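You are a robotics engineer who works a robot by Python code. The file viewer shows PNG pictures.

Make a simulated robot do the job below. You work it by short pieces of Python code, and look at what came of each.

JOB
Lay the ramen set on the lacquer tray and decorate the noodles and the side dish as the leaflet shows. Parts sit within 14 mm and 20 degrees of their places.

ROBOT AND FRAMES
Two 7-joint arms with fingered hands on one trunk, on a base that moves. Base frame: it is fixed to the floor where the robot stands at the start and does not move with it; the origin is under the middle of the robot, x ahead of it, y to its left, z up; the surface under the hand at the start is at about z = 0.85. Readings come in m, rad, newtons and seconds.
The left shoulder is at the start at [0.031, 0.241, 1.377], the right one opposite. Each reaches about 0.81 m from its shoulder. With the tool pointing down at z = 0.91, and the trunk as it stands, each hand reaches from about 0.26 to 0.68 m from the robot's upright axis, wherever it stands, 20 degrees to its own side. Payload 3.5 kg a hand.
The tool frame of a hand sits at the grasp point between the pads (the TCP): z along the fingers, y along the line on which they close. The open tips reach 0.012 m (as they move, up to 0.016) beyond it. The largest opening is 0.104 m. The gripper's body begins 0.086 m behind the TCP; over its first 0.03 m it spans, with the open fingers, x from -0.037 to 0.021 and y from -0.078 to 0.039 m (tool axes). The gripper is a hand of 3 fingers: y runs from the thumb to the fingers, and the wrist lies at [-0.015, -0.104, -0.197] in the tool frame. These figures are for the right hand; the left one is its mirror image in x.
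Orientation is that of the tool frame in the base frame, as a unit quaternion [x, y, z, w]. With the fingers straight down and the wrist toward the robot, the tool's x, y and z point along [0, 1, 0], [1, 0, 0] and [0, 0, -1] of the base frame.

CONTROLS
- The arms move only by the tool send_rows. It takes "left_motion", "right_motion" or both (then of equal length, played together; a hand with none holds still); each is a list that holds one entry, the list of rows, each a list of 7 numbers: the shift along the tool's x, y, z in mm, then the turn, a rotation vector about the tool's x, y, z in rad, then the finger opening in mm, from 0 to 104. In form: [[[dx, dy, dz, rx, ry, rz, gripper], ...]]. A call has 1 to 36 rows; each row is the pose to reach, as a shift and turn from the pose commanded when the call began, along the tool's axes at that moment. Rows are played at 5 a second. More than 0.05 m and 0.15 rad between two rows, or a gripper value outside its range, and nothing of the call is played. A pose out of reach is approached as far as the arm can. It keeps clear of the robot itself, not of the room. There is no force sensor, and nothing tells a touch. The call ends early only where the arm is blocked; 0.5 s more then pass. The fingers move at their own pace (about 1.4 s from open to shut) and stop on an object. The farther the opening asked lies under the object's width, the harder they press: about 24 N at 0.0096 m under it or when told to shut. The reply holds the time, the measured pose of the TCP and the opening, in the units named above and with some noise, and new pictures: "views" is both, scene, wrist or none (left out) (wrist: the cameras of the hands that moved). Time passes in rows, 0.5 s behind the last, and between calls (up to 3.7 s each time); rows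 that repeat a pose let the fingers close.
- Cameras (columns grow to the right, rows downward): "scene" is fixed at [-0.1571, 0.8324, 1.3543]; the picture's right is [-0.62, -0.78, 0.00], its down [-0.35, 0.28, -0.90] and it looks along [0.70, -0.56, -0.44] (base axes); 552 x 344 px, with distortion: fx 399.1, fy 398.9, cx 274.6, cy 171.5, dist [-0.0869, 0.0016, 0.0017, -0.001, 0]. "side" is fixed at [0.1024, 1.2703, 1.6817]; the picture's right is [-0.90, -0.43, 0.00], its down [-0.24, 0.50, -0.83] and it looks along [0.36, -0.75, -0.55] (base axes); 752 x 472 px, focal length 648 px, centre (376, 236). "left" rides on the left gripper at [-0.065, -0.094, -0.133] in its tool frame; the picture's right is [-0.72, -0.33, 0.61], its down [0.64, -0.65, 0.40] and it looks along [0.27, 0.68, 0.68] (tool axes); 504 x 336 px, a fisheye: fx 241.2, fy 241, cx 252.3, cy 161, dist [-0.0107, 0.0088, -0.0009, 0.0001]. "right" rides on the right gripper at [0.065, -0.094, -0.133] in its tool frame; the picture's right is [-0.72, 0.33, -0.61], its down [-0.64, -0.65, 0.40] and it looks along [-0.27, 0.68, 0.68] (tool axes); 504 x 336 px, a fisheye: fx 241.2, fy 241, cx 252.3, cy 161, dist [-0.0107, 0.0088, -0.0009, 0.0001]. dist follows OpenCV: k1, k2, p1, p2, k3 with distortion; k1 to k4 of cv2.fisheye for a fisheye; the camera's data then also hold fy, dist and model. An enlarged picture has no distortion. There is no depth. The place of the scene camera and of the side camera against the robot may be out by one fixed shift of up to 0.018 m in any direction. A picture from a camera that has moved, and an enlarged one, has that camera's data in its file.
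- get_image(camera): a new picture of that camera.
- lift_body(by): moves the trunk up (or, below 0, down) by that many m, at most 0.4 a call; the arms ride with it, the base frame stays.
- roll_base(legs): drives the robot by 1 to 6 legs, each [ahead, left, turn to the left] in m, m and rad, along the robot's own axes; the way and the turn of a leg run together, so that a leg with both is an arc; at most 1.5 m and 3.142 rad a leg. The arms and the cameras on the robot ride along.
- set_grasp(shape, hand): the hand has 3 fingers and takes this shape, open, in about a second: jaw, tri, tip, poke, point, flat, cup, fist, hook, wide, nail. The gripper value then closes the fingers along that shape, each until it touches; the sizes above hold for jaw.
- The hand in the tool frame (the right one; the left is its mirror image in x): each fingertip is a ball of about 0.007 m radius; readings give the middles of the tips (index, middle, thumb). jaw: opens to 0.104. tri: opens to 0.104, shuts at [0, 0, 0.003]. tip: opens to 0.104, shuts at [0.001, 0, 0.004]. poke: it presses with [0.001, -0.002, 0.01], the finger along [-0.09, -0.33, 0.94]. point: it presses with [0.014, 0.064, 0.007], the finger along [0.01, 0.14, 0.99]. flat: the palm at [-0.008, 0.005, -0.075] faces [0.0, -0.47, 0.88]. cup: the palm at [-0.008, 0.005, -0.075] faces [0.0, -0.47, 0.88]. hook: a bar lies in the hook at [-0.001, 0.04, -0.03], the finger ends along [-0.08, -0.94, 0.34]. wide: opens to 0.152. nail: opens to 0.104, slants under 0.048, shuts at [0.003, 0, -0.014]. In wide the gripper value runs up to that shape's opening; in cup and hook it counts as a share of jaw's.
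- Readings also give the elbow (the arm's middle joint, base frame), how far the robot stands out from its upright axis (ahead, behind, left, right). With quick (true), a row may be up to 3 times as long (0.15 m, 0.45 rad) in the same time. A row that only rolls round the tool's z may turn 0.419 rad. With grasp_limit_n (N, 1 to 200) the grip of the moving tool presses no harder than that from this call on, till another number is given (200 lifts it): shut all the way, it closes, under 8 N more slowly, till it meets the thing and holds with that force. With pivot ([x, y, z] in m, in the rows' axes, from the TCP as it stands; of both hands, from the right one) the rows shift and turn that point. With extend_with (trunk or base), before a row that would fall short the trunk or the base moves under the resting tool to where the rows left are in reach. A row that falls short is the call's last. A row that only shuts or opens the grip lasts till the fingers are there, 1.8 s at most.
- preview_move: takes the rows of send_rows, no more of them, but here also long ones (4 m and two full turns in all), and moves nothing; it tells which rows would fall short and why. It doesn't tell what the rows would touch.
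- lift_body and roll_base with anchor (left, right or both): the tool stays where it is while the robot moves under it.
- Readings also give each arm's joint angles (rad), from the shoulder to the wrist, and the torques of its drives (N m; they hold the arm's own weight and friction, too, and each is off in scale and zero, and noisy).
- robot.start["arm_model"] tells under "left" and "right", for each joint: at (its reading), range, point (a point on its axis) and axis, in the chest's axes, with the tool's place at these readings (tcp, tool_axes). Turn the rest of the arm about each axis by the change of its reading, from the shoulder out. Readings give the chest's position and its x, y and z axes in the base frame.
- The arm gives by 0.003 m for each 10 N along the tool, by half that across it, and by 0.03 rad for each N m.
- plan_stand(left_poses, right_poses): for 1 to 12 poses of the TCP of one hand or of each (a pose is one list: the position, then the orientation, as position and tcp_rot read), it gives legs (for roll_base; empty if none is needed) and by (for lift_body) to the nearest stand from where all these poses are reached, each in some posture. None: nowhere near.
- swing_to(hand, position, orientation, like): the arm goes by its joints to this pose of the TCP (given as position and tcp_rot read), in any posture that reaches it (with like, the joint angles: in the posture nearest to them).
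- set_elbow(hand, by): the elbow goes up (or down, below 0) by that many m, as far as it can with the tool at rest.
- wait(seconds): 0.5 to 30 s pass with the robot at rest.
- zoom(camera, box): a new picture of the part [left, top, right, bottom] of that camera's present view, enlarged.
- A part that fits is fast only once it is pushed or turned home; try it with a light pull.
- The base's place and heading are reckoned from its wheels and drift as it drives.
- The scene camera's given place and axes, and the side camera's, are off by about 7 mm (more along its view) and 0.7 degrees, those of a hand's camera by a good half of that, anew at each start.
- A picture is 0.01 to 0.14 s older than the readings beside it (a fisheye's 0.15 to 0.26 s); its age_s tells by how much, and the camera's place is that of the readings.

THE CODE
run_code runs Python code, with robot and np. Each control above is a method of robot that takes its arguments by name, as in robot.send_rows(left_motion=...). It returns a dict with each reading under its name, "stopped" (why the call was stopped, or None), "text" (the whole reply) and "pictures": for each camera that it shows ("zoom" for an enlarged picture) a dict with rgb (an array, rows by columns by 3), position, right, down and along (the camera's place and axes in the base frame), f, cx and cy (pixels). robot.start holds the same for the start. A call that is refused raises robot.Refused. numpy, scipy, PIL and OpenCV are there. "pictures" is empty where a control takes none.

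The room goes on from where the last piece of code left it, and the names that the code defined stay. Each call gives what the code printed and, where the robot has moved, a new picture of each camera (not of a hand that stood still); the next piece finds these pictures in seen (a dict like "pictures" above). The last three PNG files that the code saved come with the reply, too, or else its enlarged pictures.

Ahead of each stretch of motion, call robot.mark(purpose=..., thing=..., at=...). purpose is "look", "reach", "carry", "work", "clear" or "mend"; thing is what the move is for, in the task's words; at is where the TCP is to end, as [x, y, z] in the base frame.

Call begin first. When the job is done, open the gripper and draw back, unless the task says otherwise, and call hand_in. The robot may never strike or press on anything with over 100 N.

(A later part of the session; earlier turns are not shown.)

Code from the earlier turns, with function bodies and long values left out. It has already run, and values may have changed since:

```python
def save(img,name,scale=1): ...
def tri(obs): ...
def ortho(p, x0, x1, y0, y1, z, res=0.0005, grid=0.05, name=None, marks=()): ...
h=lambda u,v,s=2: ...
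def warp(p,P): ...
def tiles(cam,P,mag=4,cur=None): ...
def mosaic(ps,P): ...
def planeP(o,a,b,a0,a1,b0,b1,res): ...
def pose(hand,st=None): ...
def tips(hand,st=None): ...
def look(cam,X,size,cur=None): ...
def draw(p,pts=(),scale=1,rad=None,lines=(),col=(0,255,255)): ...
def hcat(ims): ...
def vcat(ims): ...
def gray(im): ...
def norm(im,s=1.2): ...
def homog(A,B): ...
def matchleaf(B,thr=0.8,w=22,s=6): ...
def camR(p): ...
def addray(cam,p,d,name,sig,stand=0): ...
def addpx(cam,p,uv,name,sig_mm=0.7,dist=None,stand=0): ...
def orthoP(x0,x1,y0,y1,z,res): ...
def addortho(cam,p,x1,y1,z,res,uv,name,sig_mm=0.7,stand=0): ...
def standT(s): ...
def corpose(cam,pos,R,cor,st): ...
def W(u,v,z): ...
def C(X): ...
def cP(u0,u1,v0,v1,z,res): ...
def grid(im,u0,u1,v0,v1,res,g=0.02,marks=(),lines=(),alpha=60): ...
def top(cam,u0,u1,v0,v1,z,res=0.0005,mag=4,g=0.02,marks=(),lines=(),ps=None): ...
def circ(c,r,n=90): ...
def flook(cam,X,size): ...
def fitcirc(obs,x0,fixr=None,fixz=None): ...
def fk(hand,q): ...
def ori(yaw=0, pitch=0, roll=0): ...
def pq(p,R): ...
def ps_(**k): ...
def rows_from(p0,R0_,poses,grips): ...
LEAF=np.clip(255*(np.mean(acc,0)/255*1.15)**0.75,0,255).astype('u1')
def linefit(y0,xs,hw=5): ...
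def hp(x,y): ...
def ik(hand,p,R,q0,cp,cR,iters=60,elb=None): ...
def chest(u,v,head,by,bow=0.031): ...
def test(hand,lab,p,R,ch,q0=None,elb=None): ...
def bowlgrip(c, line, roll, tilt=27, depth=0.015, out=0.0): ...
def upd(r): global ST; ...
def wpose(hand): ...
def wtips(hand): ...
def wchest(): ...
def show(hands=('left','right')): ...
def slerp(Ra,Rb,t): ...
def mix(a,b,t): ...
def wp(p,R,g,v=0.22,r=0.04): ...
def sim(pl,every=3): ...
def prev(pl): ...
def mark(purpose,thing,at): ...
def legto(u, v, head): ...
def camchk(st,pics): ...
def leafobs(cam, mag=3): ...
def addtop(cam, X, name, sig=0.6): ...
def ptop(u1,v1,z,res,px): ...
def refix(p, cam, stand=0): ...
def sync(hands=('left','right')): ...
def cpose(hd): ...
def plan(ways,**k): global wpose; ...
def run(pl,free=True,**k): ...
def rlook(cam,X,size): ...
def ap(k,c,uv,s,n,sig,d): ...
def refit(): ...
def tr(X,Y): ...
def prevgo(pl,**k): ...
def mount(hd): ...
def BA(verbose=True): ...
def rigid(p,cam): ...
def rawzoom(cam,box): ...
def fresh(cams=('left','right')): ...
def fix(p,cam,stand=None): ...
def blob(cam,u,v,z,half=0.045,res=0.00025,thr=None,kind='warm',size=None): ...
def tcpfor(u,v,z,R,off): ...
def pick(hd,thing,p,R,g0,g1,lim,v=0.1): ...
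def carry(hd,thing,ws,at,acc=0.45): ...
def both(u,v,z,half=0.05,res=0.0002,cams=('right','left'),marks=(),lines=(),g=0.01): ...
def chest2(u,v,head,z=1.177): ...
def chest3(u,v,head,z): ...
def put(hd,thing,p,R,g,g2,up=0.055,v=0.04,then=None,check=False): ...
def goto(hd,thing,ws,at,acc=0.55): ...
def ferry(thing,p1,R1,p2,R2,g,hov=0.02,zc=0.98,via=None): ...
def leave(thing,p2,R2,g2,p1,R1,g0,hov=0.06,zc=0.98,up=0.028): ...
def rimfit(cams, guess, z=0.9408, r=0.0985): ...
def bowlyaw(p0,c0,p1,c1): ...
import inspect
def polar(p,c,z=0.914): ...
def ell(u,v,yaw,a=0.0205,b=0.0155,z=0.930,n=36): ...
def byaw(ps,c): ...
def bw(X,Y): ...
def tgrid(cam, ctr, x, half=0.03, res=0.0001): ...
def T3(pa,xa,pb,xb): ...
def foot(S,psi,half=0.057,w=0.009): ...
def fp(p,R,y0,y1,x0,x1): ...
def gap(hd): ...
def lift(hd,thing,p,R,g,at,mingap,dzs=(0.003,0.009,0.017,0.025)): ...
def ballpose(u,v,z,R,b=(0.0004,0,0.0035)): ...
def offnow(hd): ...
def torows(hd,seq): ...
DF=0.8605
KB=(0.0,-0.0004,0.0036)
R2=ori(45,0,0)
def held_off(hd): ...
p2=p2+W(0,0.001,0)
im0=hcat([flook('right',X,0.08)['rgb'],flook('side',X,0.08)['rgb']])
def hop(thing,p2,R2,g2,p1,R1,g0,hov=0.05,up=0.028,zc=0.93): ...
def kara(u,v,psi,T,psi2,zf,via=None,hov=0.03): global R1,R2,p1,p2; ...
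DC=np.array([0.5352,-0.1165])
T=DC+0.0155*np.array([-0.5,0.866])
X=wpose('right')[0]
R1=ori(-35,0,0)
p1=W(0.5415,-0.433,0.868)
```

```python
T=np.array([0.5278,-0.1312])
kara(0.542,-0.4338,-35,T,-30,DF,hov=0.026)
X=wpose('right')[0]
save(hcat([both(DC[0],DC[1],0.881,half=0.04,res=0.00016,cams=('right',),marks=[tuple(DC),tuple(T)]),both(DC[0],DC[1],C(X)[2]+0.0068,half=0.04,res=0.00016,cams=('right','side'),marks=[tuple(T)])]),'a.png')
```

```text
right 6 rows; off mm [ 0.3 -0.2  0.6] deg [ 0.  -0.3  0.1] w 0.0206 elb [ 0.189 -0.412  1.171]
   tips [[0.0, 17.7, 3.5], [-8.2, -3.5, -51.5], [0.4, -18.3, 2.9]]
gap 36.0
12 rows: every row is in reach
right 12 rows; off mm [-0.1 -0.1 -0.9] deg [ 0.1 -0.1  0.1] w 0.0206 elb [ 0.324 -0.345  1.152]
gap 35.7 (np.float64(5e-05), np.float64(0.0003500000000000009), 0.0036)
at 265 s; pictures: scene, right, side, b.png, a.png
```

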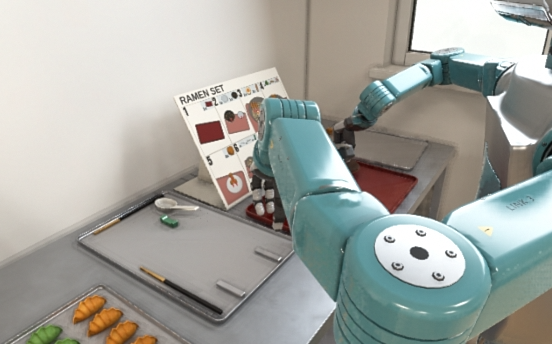

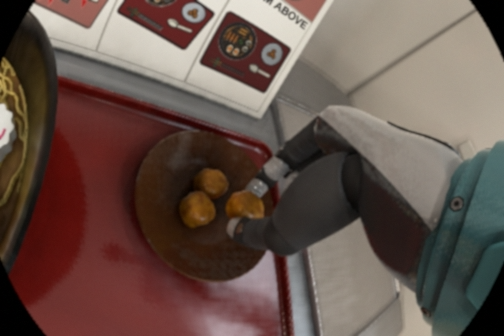

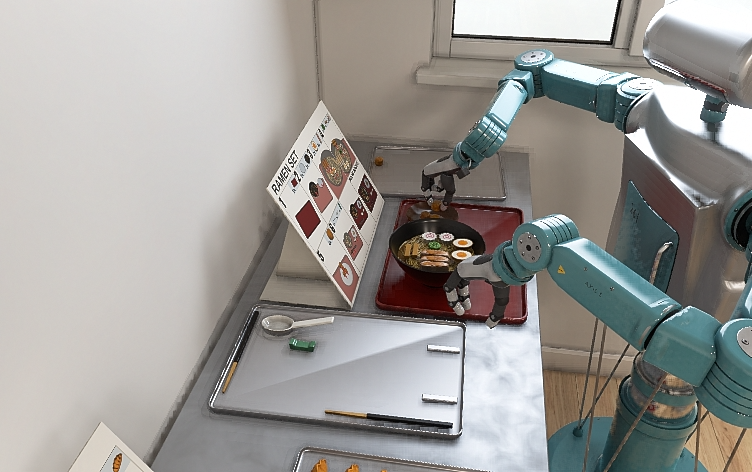

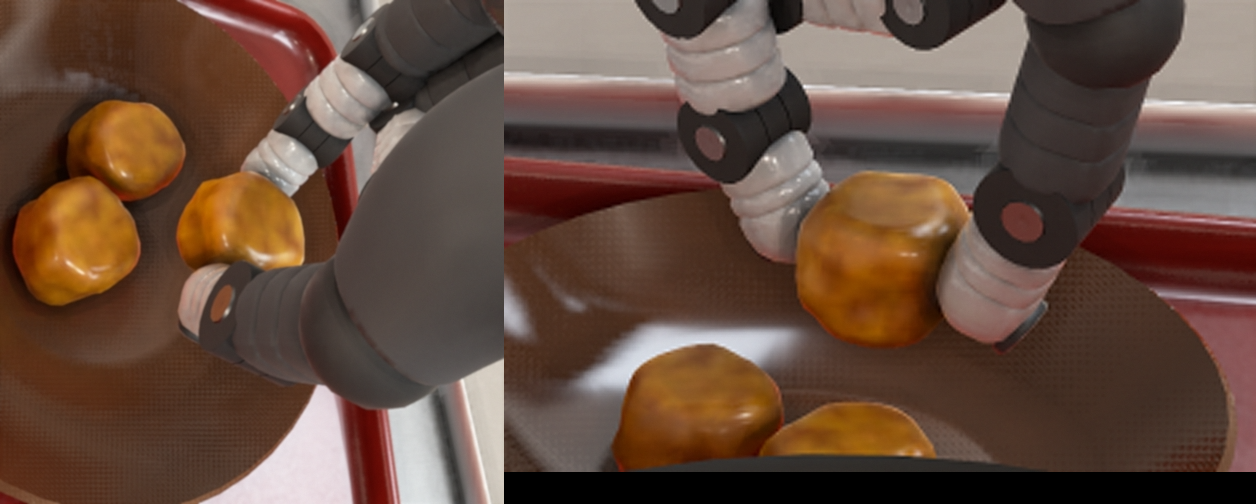

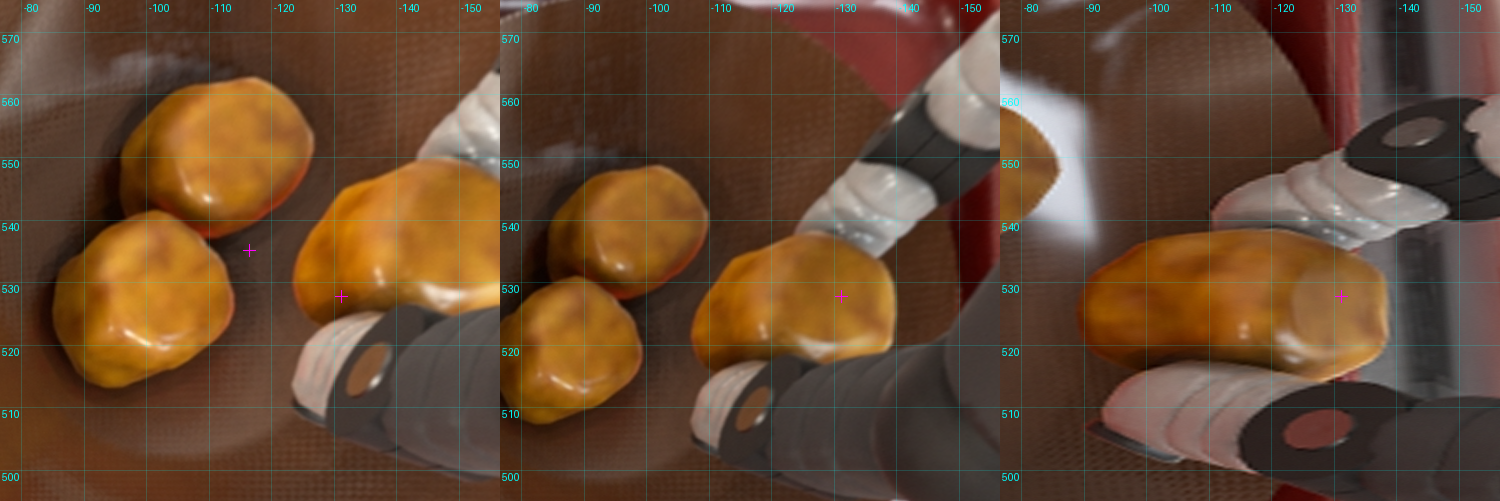

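```python
p2=p2+W(0.001,0.0005,0.0002)
put('right','karaage',p2,R2,0,28);show(['right']);fresh(['right'])
X=wpose('right')[0];save(hcat([flook('right',X,0.08)['rgb'],flook('side',X,0.08)['rgb']]),'b.png')
R1=ori(-70,0,6);p1=W(0.705,-0.39,0.868)
hop('karaage',p2,R2,28,p1,R1,39);show(['right']);fresh()
save(hcat([both(0.705,-0.39,0.865,half=0.03,res=0.00013,cams=('right','side')),flook('side',W(0.705,-0.39,0.866),0.04)['rgb'][6:466,176:576]]),'a.png')
save(both(DC[0],DC[1],0.881,half=0.05,res=0.0002,cams=('side',),marks=[tuple(DC)]),'c.png')
```

```text
right 5 rows; off mm [-0.4  0.5 -0.1] deg [ 0.3 -0.2  0.1] w 0.0252 elb [ 0.328 -0.343  1.142]
   tips [[-0.2, 20.0, 3.5], [-7.8, -3.2, -55.7], [-1.3, -22.4, 3.1]]
t 266.4 stopped None base [-0.0337, 0.0876, 0.556] chest [0.044 0.109 1.178] bow 8.7
  right [ 0.5281 -0.1302  0.8747] yaw -30.1 z [-0.006 -0.    -1.   ] tip w 0.0252 elbow [ 0.328 -0.343  1.142] q [ 1.52  1.18 -1.73  2.17  0.69 -1.52  1.9 ]
    tips [[-0.2, 20.0, 3.5], [-7.8, -3.2, -55.7], [-1.3, -22.4, 3.1]] tq [8.24, 1.49, 4.84, 0.61, -0.54, -0.05, 0.17]
11 rows: every row is in reach
right 11 rows; off mm [-2.   2.7  1.2] deg [-0.2 -0.  -0.1] w 0.0364 elb [ 0.359 -0.312  1.157]
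   q [ 1.62  1.05 -1.64  0.92  0.97 -1.23  1.56] tips [[-0.5, 25.8, 4.2], [-8.9, -3.3, -47.9], [1.0, -27.0, 3.1]]
t 269.1 stopped None base [-0.0337, 0.0875, 0.556] chest [0.045 0.11  1.179] bow 8.6
  right [ 0.703  -0.3873  0.9192] yaw -69.9 z [ 0.099  0.033 -0.995] tip w 0.0364 elbow [ 0.359 -0.312  1.157] q [ 1.62  1.05 -1.64  0.92  0.97 -1.23  1.56]
    tips [[-0.5, 25.8, 4.2], [-8.9, -3.3, -47.9], [1.0, -27.0, 3.1]] tq [10.54, 1.32, 3.56, -1.12, -0.6, 0.17, 0.21]
at 269 s; pictures: scene, right, side, b.png, a.png, c.png
```

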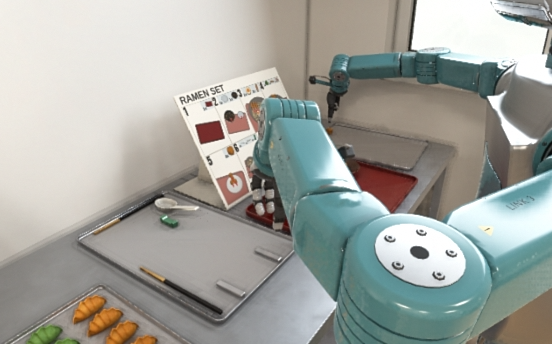

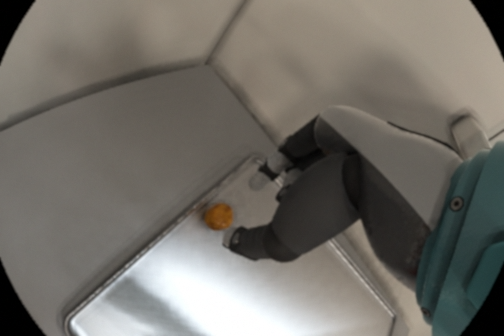

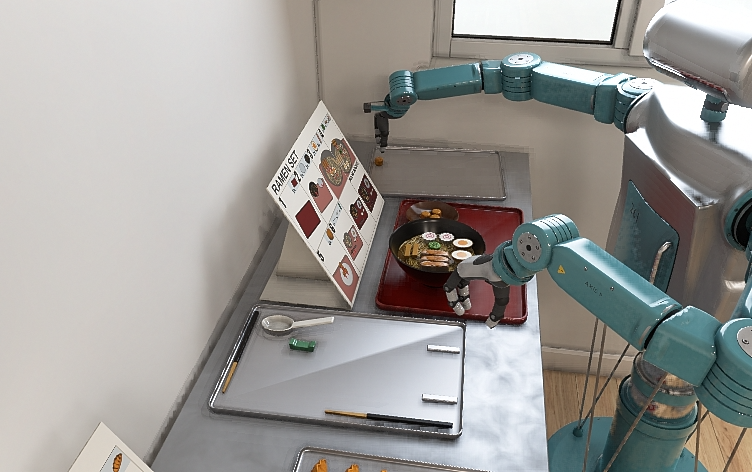

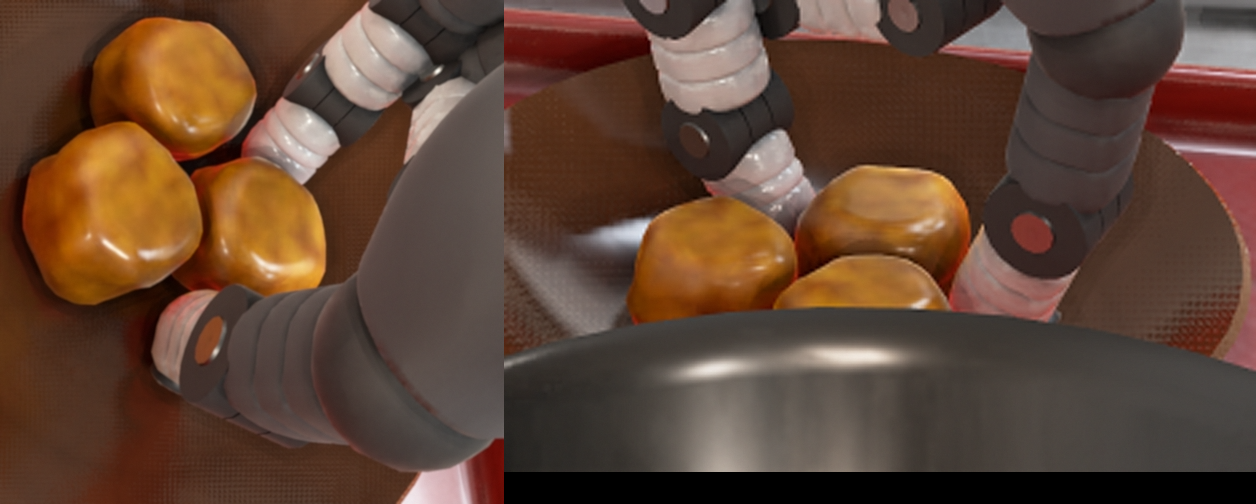

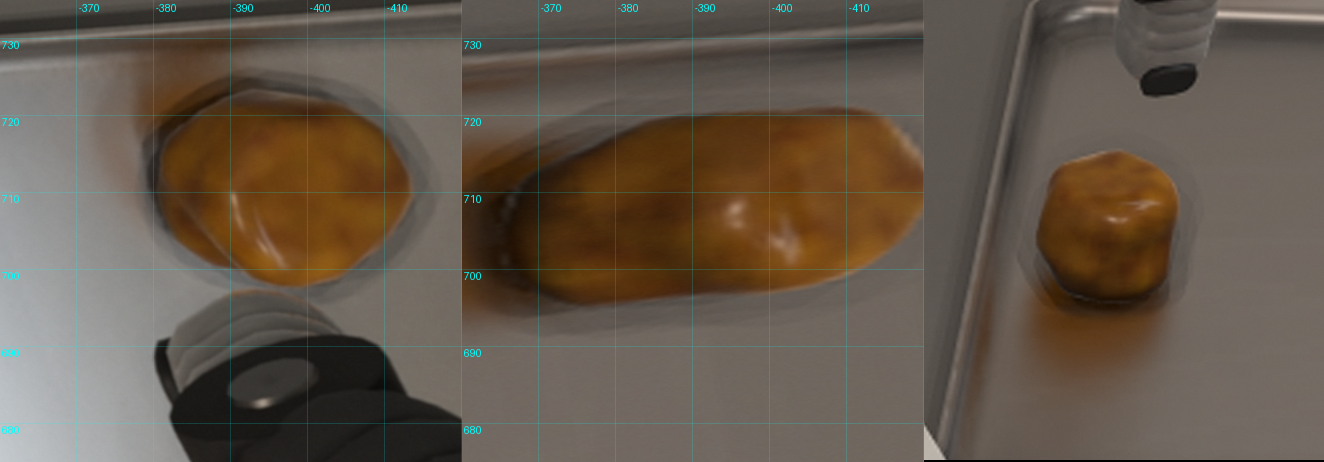

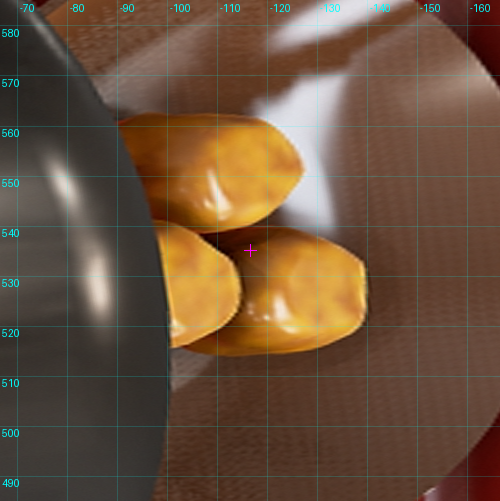

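```python
R1=ori(-70,0,6);p1=ballpose(0.7098,-0.3962,0.8658,R1,KB)
mark('reach','karaage',p1)
pl_=plan({'right':[wp(p1+[0,0,0.022],R1,36,v=0.1,r=0.01),wp(p1,R1,36,v=0.05)]},acc=0.35);pl_['right']+=[(p1,R1,0.0)]
if prev(pl_):
    r=run(pl_,free=False,grasp_limit_n=4);print(gap('right'),held_off('right'),np.round(C(np.array(wtips('right'))),4))
    fresh(['right']);X=wpose('right')[0];im0=hcat([flook('right',X,0.07)['rgb'],flook('side',X,0.07)['rgb']])
    T=np.array([0.5357,-0.117]);R2=ori(-30,0,6);p2=ballpose(T[0],T[1],0.881+0.0123,R2,held_off('right'));c2=C(p2);c1=C(p1)
    if 31<gap('right')<44:
        ws=[wp(p1+[0,0,0.012],R1,0,v=0.05,r=0.004),wp(W(c1[0]-0.003,c1[1]+0.003,0.92),R1,0,v=0.14,r=0.025),wp(W(0.58,-0.22,0.935),slerp(R1,R2,0.7),0,r=0.06),wp(W(c2[0]+0.002,c2[1]-0.006,0.935),R2,0,r=0.012),wp(p2+[0,0,0.012],R2,0,v=0.08)]
        carry('right','karaage',ws,p2,acc=0.45);print('gap',gap('right'),held_off('right'))
    fresh();X=wpose('right')[0];show(['right'])
    save(vcat([im0,hcat([flook('right',X-[0,0,0.01],0.08)['rgb'],flook('side',X-[0,0,0.01],0.08)['rgb']])]),'b.png')
    save(hcat([both(DC[0],DC[1],0.881,half=0.04,res=0.00016,cams=('right',),marks=[tuple(T)]),both(DC[0],DC[1],C(X)[2]+0.005,half=0.04,res=0.00016,cams=('right','side'),marks=[tuple(T)])]),'a.png')
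```

```text
6 rows: every row is in reach
right 6 rows; off mm [0.7 1.5 1.6] deg [-0.3 -0.1 -0.1] w 0.0197 elb [ 0.371 -0.292  1.132]
36.8 (np.float64(0.00025), np.float64(-0.0012999999999999995), 0.0036) [[ 0.7166 -0.4106  0.8673]
 [ 0.6959 -0.3958  0.9197]
 [ 0.7038 -0.3761  0.8686]]
12 rows: every row is in reach
right 12 rows; off mm [ 2.6 -0.2 -1.3] deg [-0. -0. -0.] w 0.0161 elb [ 0.318 -0.346  1.153]
gap 35.3 (np.float64(0.0004), np.float64(-0.00035000000000000005), 0.0036)
t 274.4 stopped None base [-0.0337, 0.0876, 0.554] chest [0.045 0.11  1.179] bow 8.6
  right [ 0.5391 -0.1184  0.9076] yaw -30.0 z [ 0.052  0.09  -0.995] tip w 0.0161 elbow [ 0.318 -0.346  1.153] q [ 1.56  1.23 -1.67  2.21  0.73 -1.49  1.9 ]
    tips [[0.7, 16.8, 4.6], [-9.1, -3.9, -54.3], [0.1, -18.5, 4.2]] tq [8.01, 1.65, 4.82, 0.06, -0.66, 0.15, 0.16]
at 274 s; pictures: scene, right, side, b.png, a.png
```

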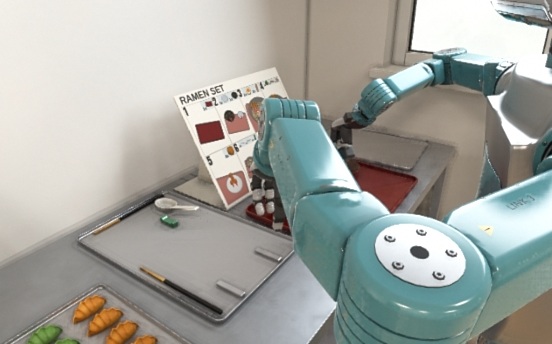

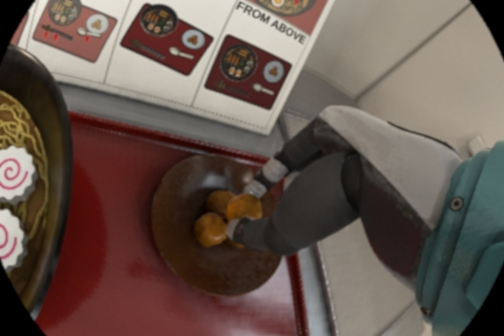

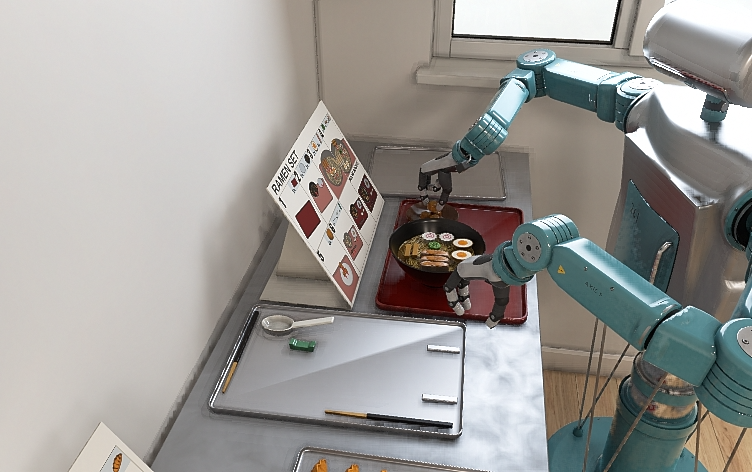

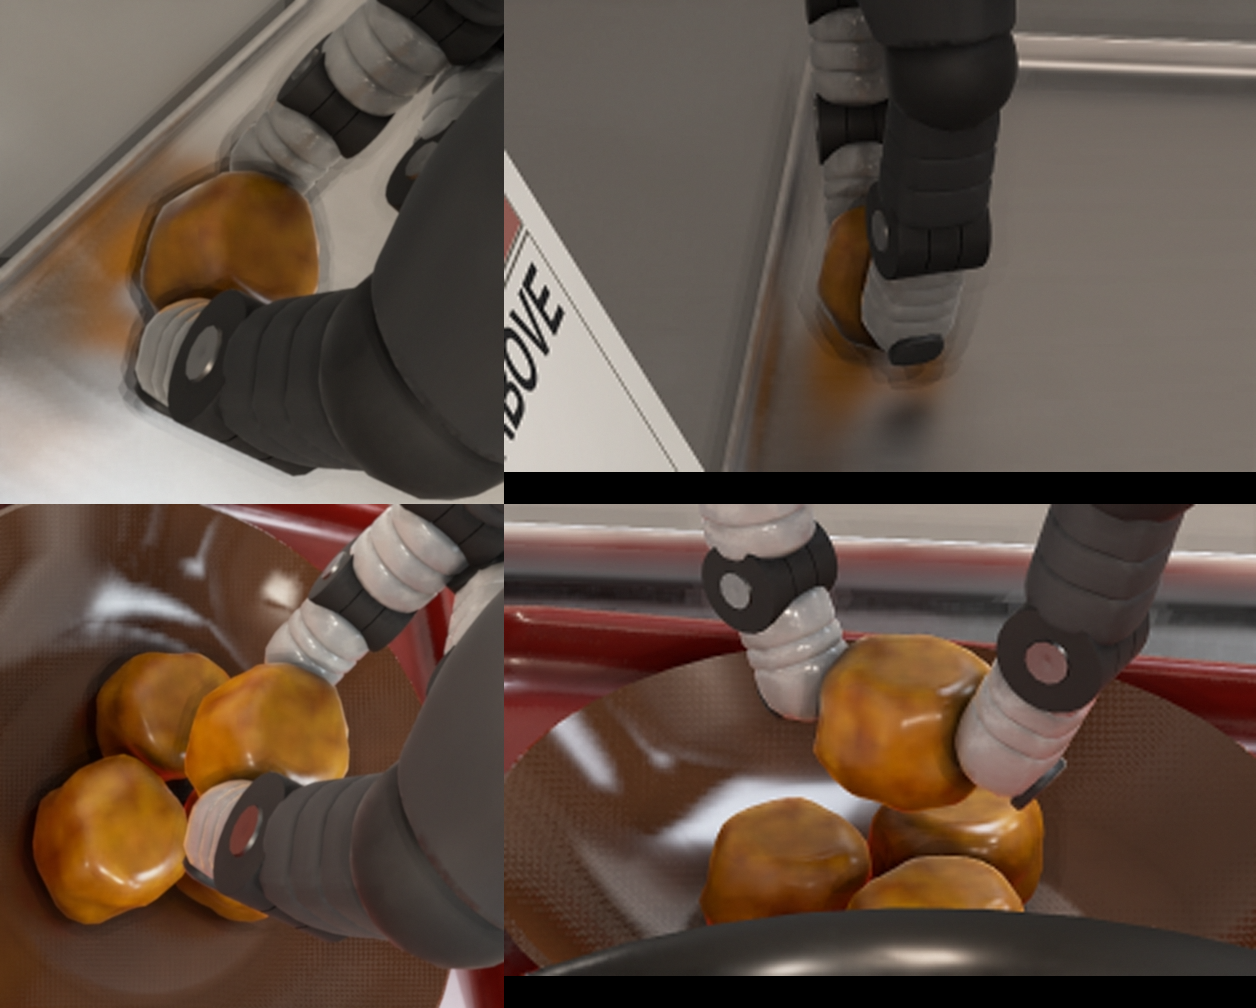

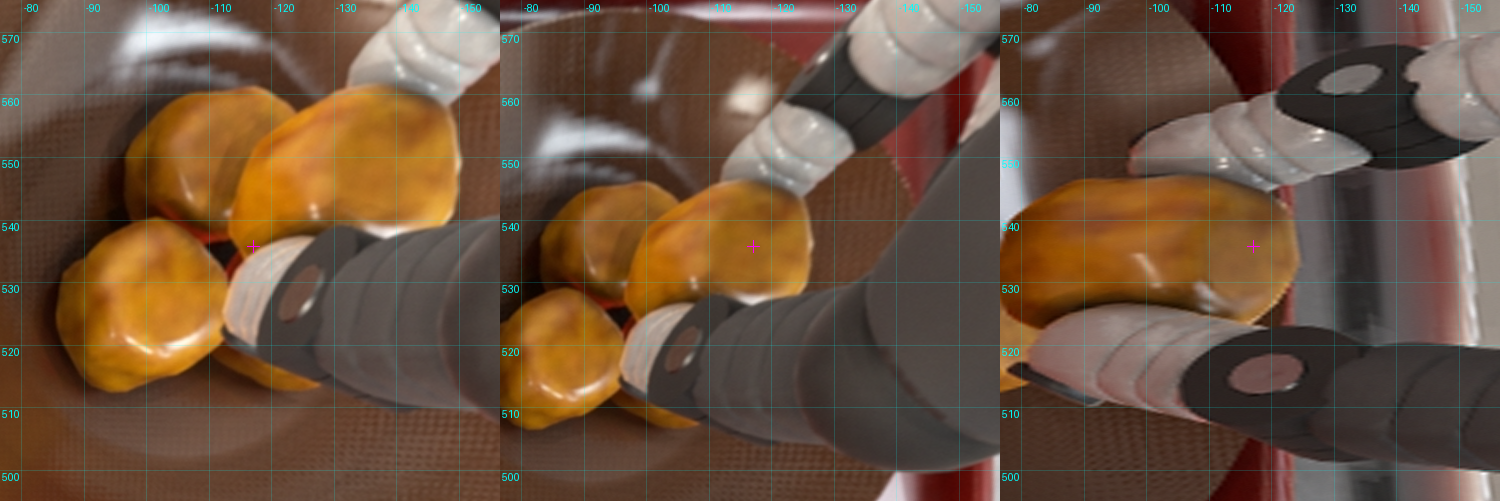

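```python
p2=p2+W(-0.0006,0.0009,0.001)
put('right','karaage',p2,R2,0,30,v=0.025);show(['right']);fresh(['right'])
X=wpose('right')[0];save(hcat([flook('right',X-[0,0,0.01],0.08)['rgb'],flook('side',X-[0,0,0.01],0.08)['rgb']]),'b.png')
```

```text
right 4 rows; off mm [-0.4 -0.1 -0.1] deg [-0.1  0.1 -0. ] w 0.0313 elb [ 0.321 -0.352  1.152]
   tips [[1.1, 23.4, 3.7], [-9.5, -2.7, -49.6], [-1.2, -22.9, 3.1]]
t 276.4 stopped None base [-0.0337, 0.0876, 0.556] chest [0.045 0.11  1.179] bow 8.6
  right [ 0.5355 -0.1174  0.8978] yaw -30.0 z [ 0.054  0.09  -0.994] tip w 0.0313 elbow [ 0.321 -0.352  1.152] q [ 1.54  1.22 -1.68  2.2   0.7  -1.48  1.92]
    tips [[1.1, 23.4, 3.7], [-9.5, -2.7, -49.6], [-1.2, -22.9, 3.1]] tq [8.71, 1.5, 4.83, 0.25, -0.58, 0.05, 0.19]
at 276 s; pictures: scene, right, side, b.png
```

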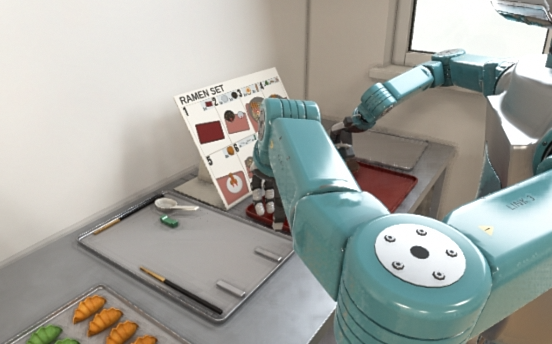

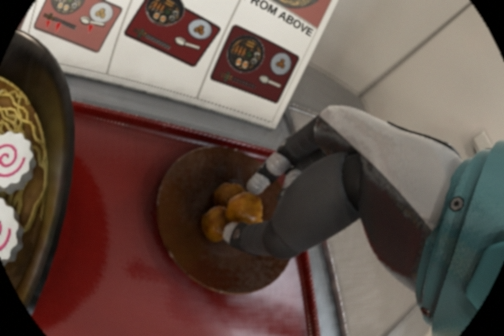

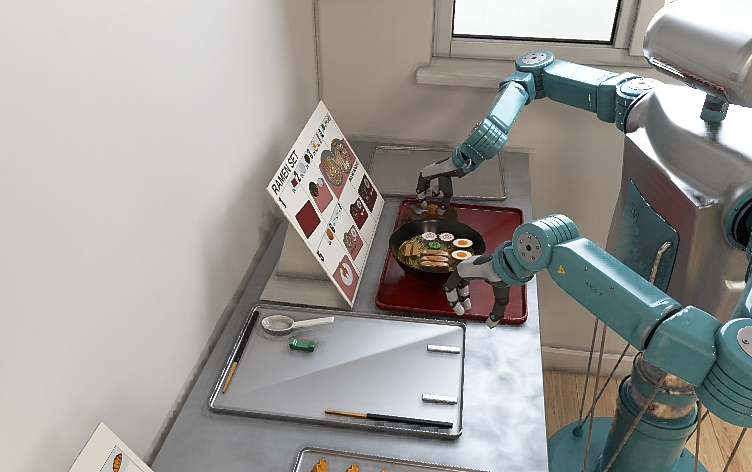

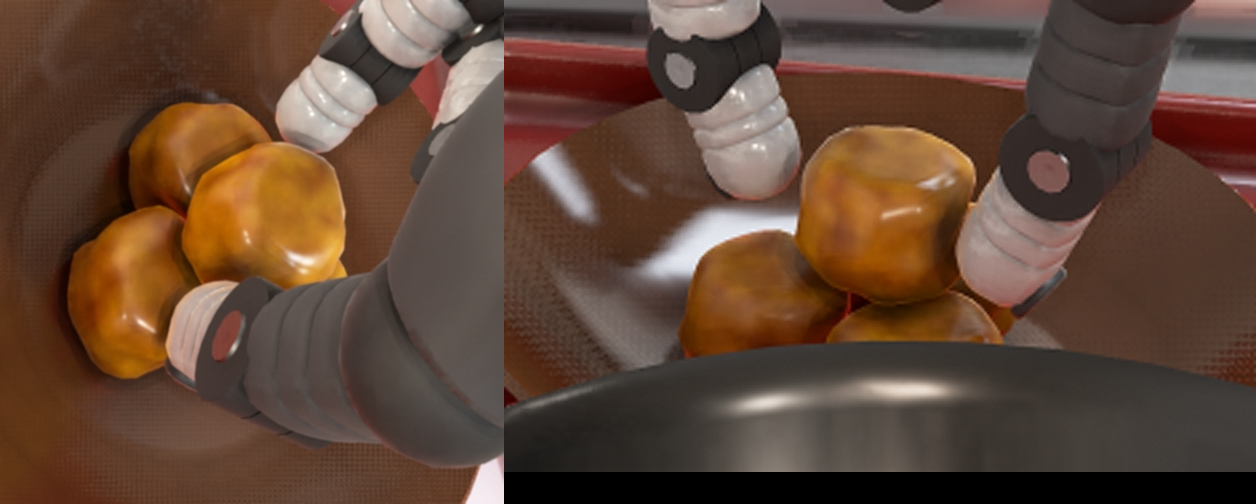

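```python
fresh()
save(hcat([top('side',0.40,0.88,0.24,0.53,0.860,0.0005,2,0.02) if False else grid(warp(flook('side',W(0.64,0.38,0.86),0.6),cP(0.40,0.88,0.24,0.53,0.860,0.0005))[0],0.40,0.88,0.24,0.53,0.0005,0.02,(),(),alpha=35),grid(warp(flook('scene',W(0.64,0.38,0.86),0.6),cP(0.40,0.88,0.24,0.53,0.860,0.0005))[0],0.40,0.88,0.24,0.53,0.0005,0.02,(),(),alpha=35)]),'a.png')
save(hcat([flook('side',W(0.76,0.33,0.865),0.2)['rgb'],flook('scene',W(0.76,0.33,0.865),0.2)['rgb']]),'b.png')
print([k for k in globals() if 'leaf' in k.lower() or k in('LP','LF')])
```

```text
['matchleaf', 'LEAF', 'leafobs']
at 276 s; pictures: a.png, b.png
```

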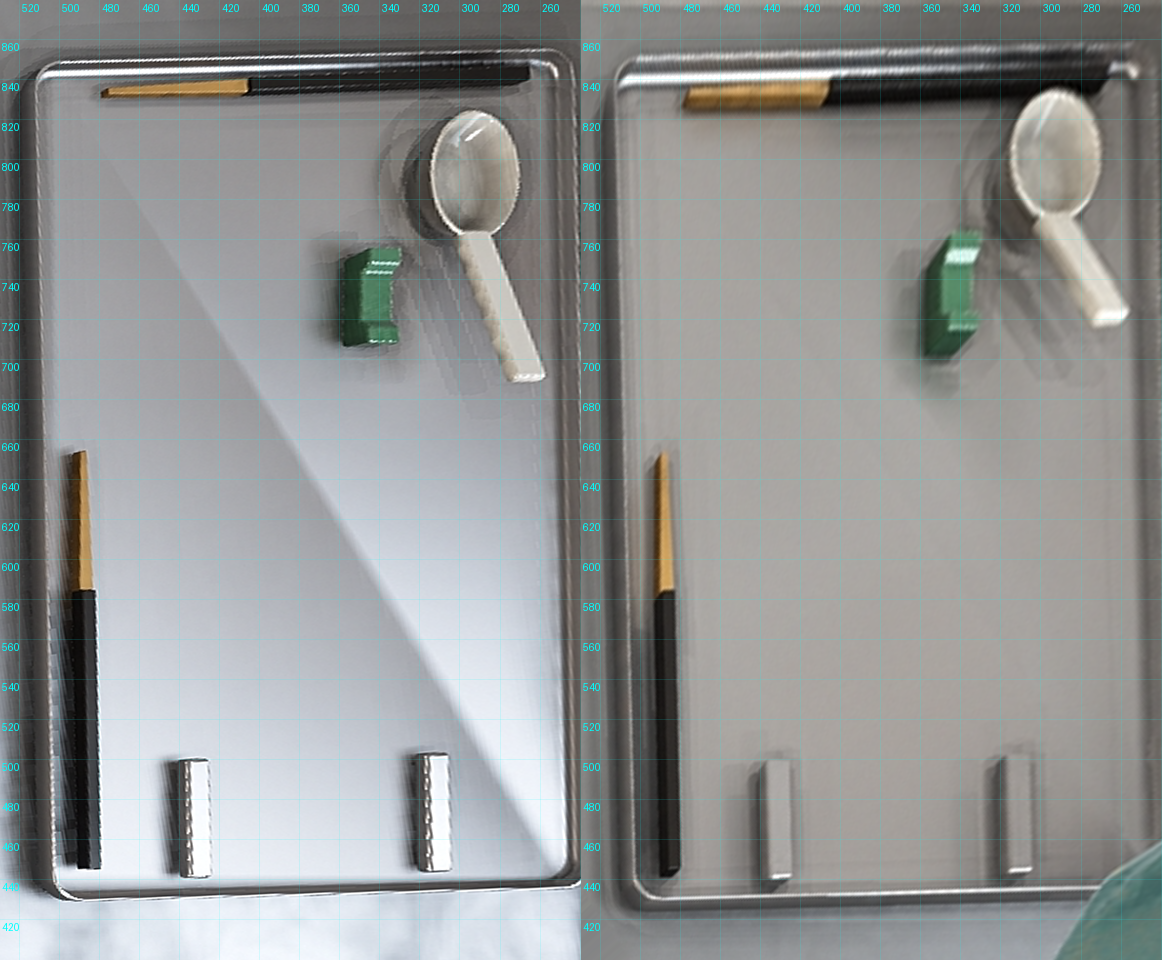

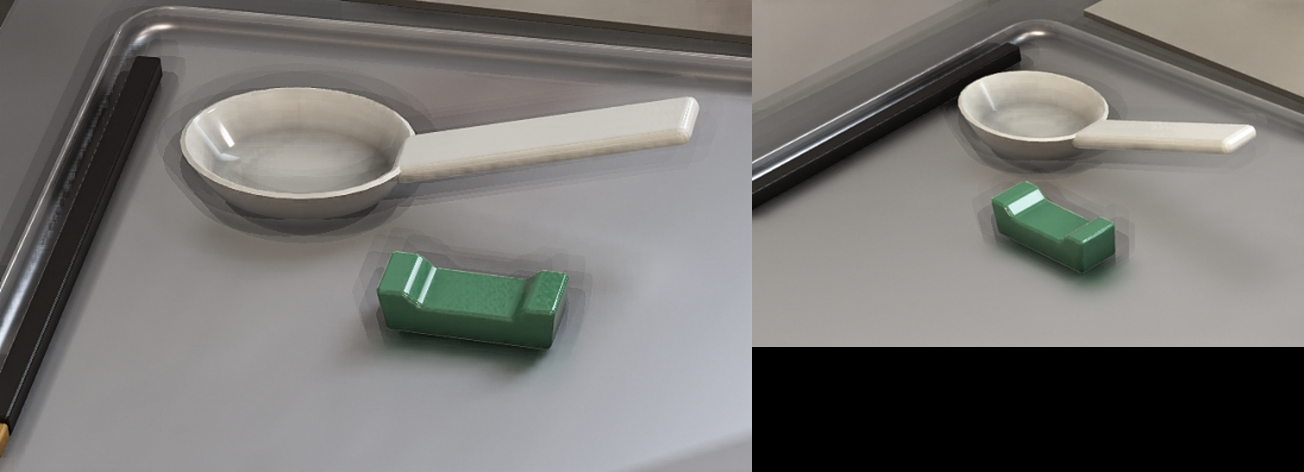

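```python
print(type(LEAF), LEAF.keys() if isinstance(LEAF,dict) else np.shape(LEAF))
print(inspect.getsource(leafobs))
fresh(['right'])
save(hcat([flook('right',W(0.675,-0.10,0.89),0.22)['rgb'],flook('right',W(0.675,0.07,0.89),0.22)['rgb']]),'a.png')
save(flook('side',W(0.69,0.07,0.92),0.28)['rgb'],'b.png')
```

```text
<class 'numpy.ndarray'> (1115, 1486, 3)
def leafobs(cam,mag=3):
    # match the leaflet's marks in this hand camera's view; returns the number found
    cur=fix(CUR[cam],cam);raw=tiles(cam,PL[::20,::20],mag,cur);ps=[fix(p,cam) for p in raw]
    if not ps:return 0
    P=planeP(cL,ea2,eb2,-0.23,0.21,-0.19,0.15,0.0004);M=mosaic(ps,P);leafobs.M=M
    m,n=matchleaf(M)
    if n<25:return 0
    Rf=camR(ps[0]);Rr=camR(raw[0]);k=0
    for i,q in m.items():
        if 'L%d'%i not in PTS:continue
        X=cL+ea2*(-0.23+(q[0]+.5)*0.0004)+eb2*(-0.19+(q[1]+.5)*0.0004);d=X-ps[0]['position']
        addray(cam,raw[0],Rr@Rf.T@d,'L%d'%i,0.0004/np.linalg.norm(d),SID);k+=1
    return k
at 276 s; pictures: a.png, b.png
```

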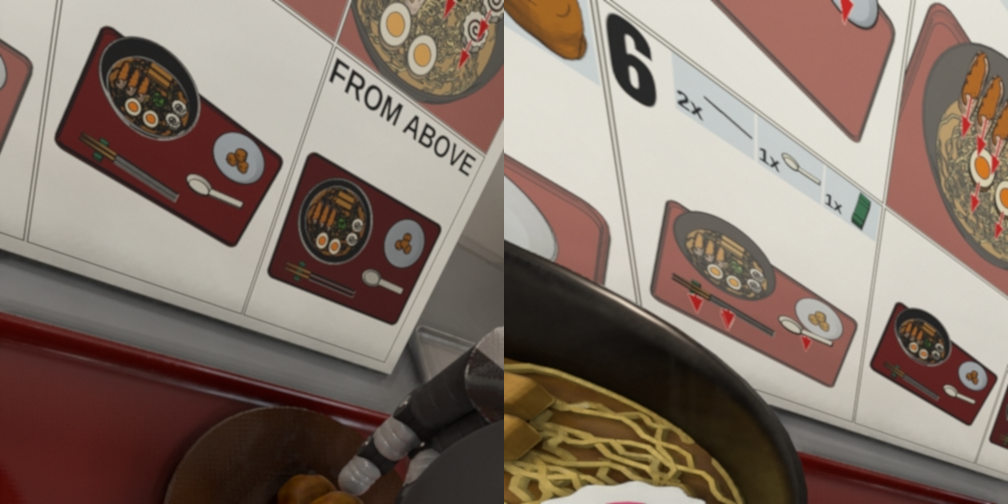

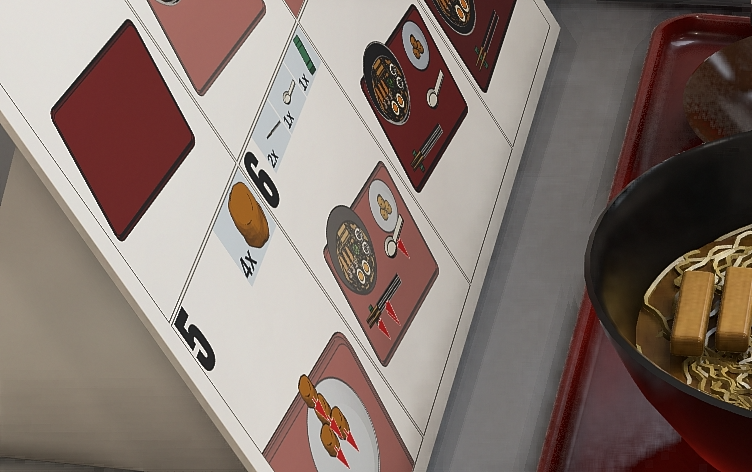

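```python
ims=[flook('scene',W(0.45,0.483,0.858),0.03),flook('side',W(0.45,0.483,0.858),0.03),flook('scene',W(0.585,0.486,0.858),0.03),flook('side',W(0.585,0.486,0.858),0.03)]
save(vcat([hcat([ims[0]['rgb'],ims[1]['rgb']]),hcat([ims[2]['rgb'],ims[3]['rgb']])]),'a.png')
for i,X in zip(ims,[W(0.45,0.483,0.858)]*2+[W(0.585,0.486,0.858)]*2):
    d=X-i['position'];print(i['f']/np.linalg.norm(d)/1e3,'px/mm',np.round(C(d/np.linalg.norm(d)),3))
im2=[flook('side',W(0.838,0.40,0.858),0.04),flook('side',W(0.842,0.28,0.858),0.04)]
save(hcat([i['rgb'] for i in im2]),'b.png')
for i,X in zip(im2,[W(0.838,0.40,0.858),W(0.842,0.28,0.858)]):
    d=X-i['position'];print(i['f']/np.linalg.norm(d)/1e3,'px/mm',np.round(C(d/np.linalg.norm(d)),3))
```

```text
8.134171607330359 px/mm [ 0.509 -0.494 -0.704]
9.505295379850097 px/mm [ 0.    -0.647 -0.762]
7.354537724837595 px/mm [ 0.631 -0.443 -0.637]
9.449718339957881 px/mm [ 0.123 -0.641 -0.758]
8.568091668173128 px/mm [ 0.321 -0.652 -0.687]
8.020633053799028 px/mm [ 0.303 -0.703 -0.643]
at 276 s; pictures: a.png, b.png
```

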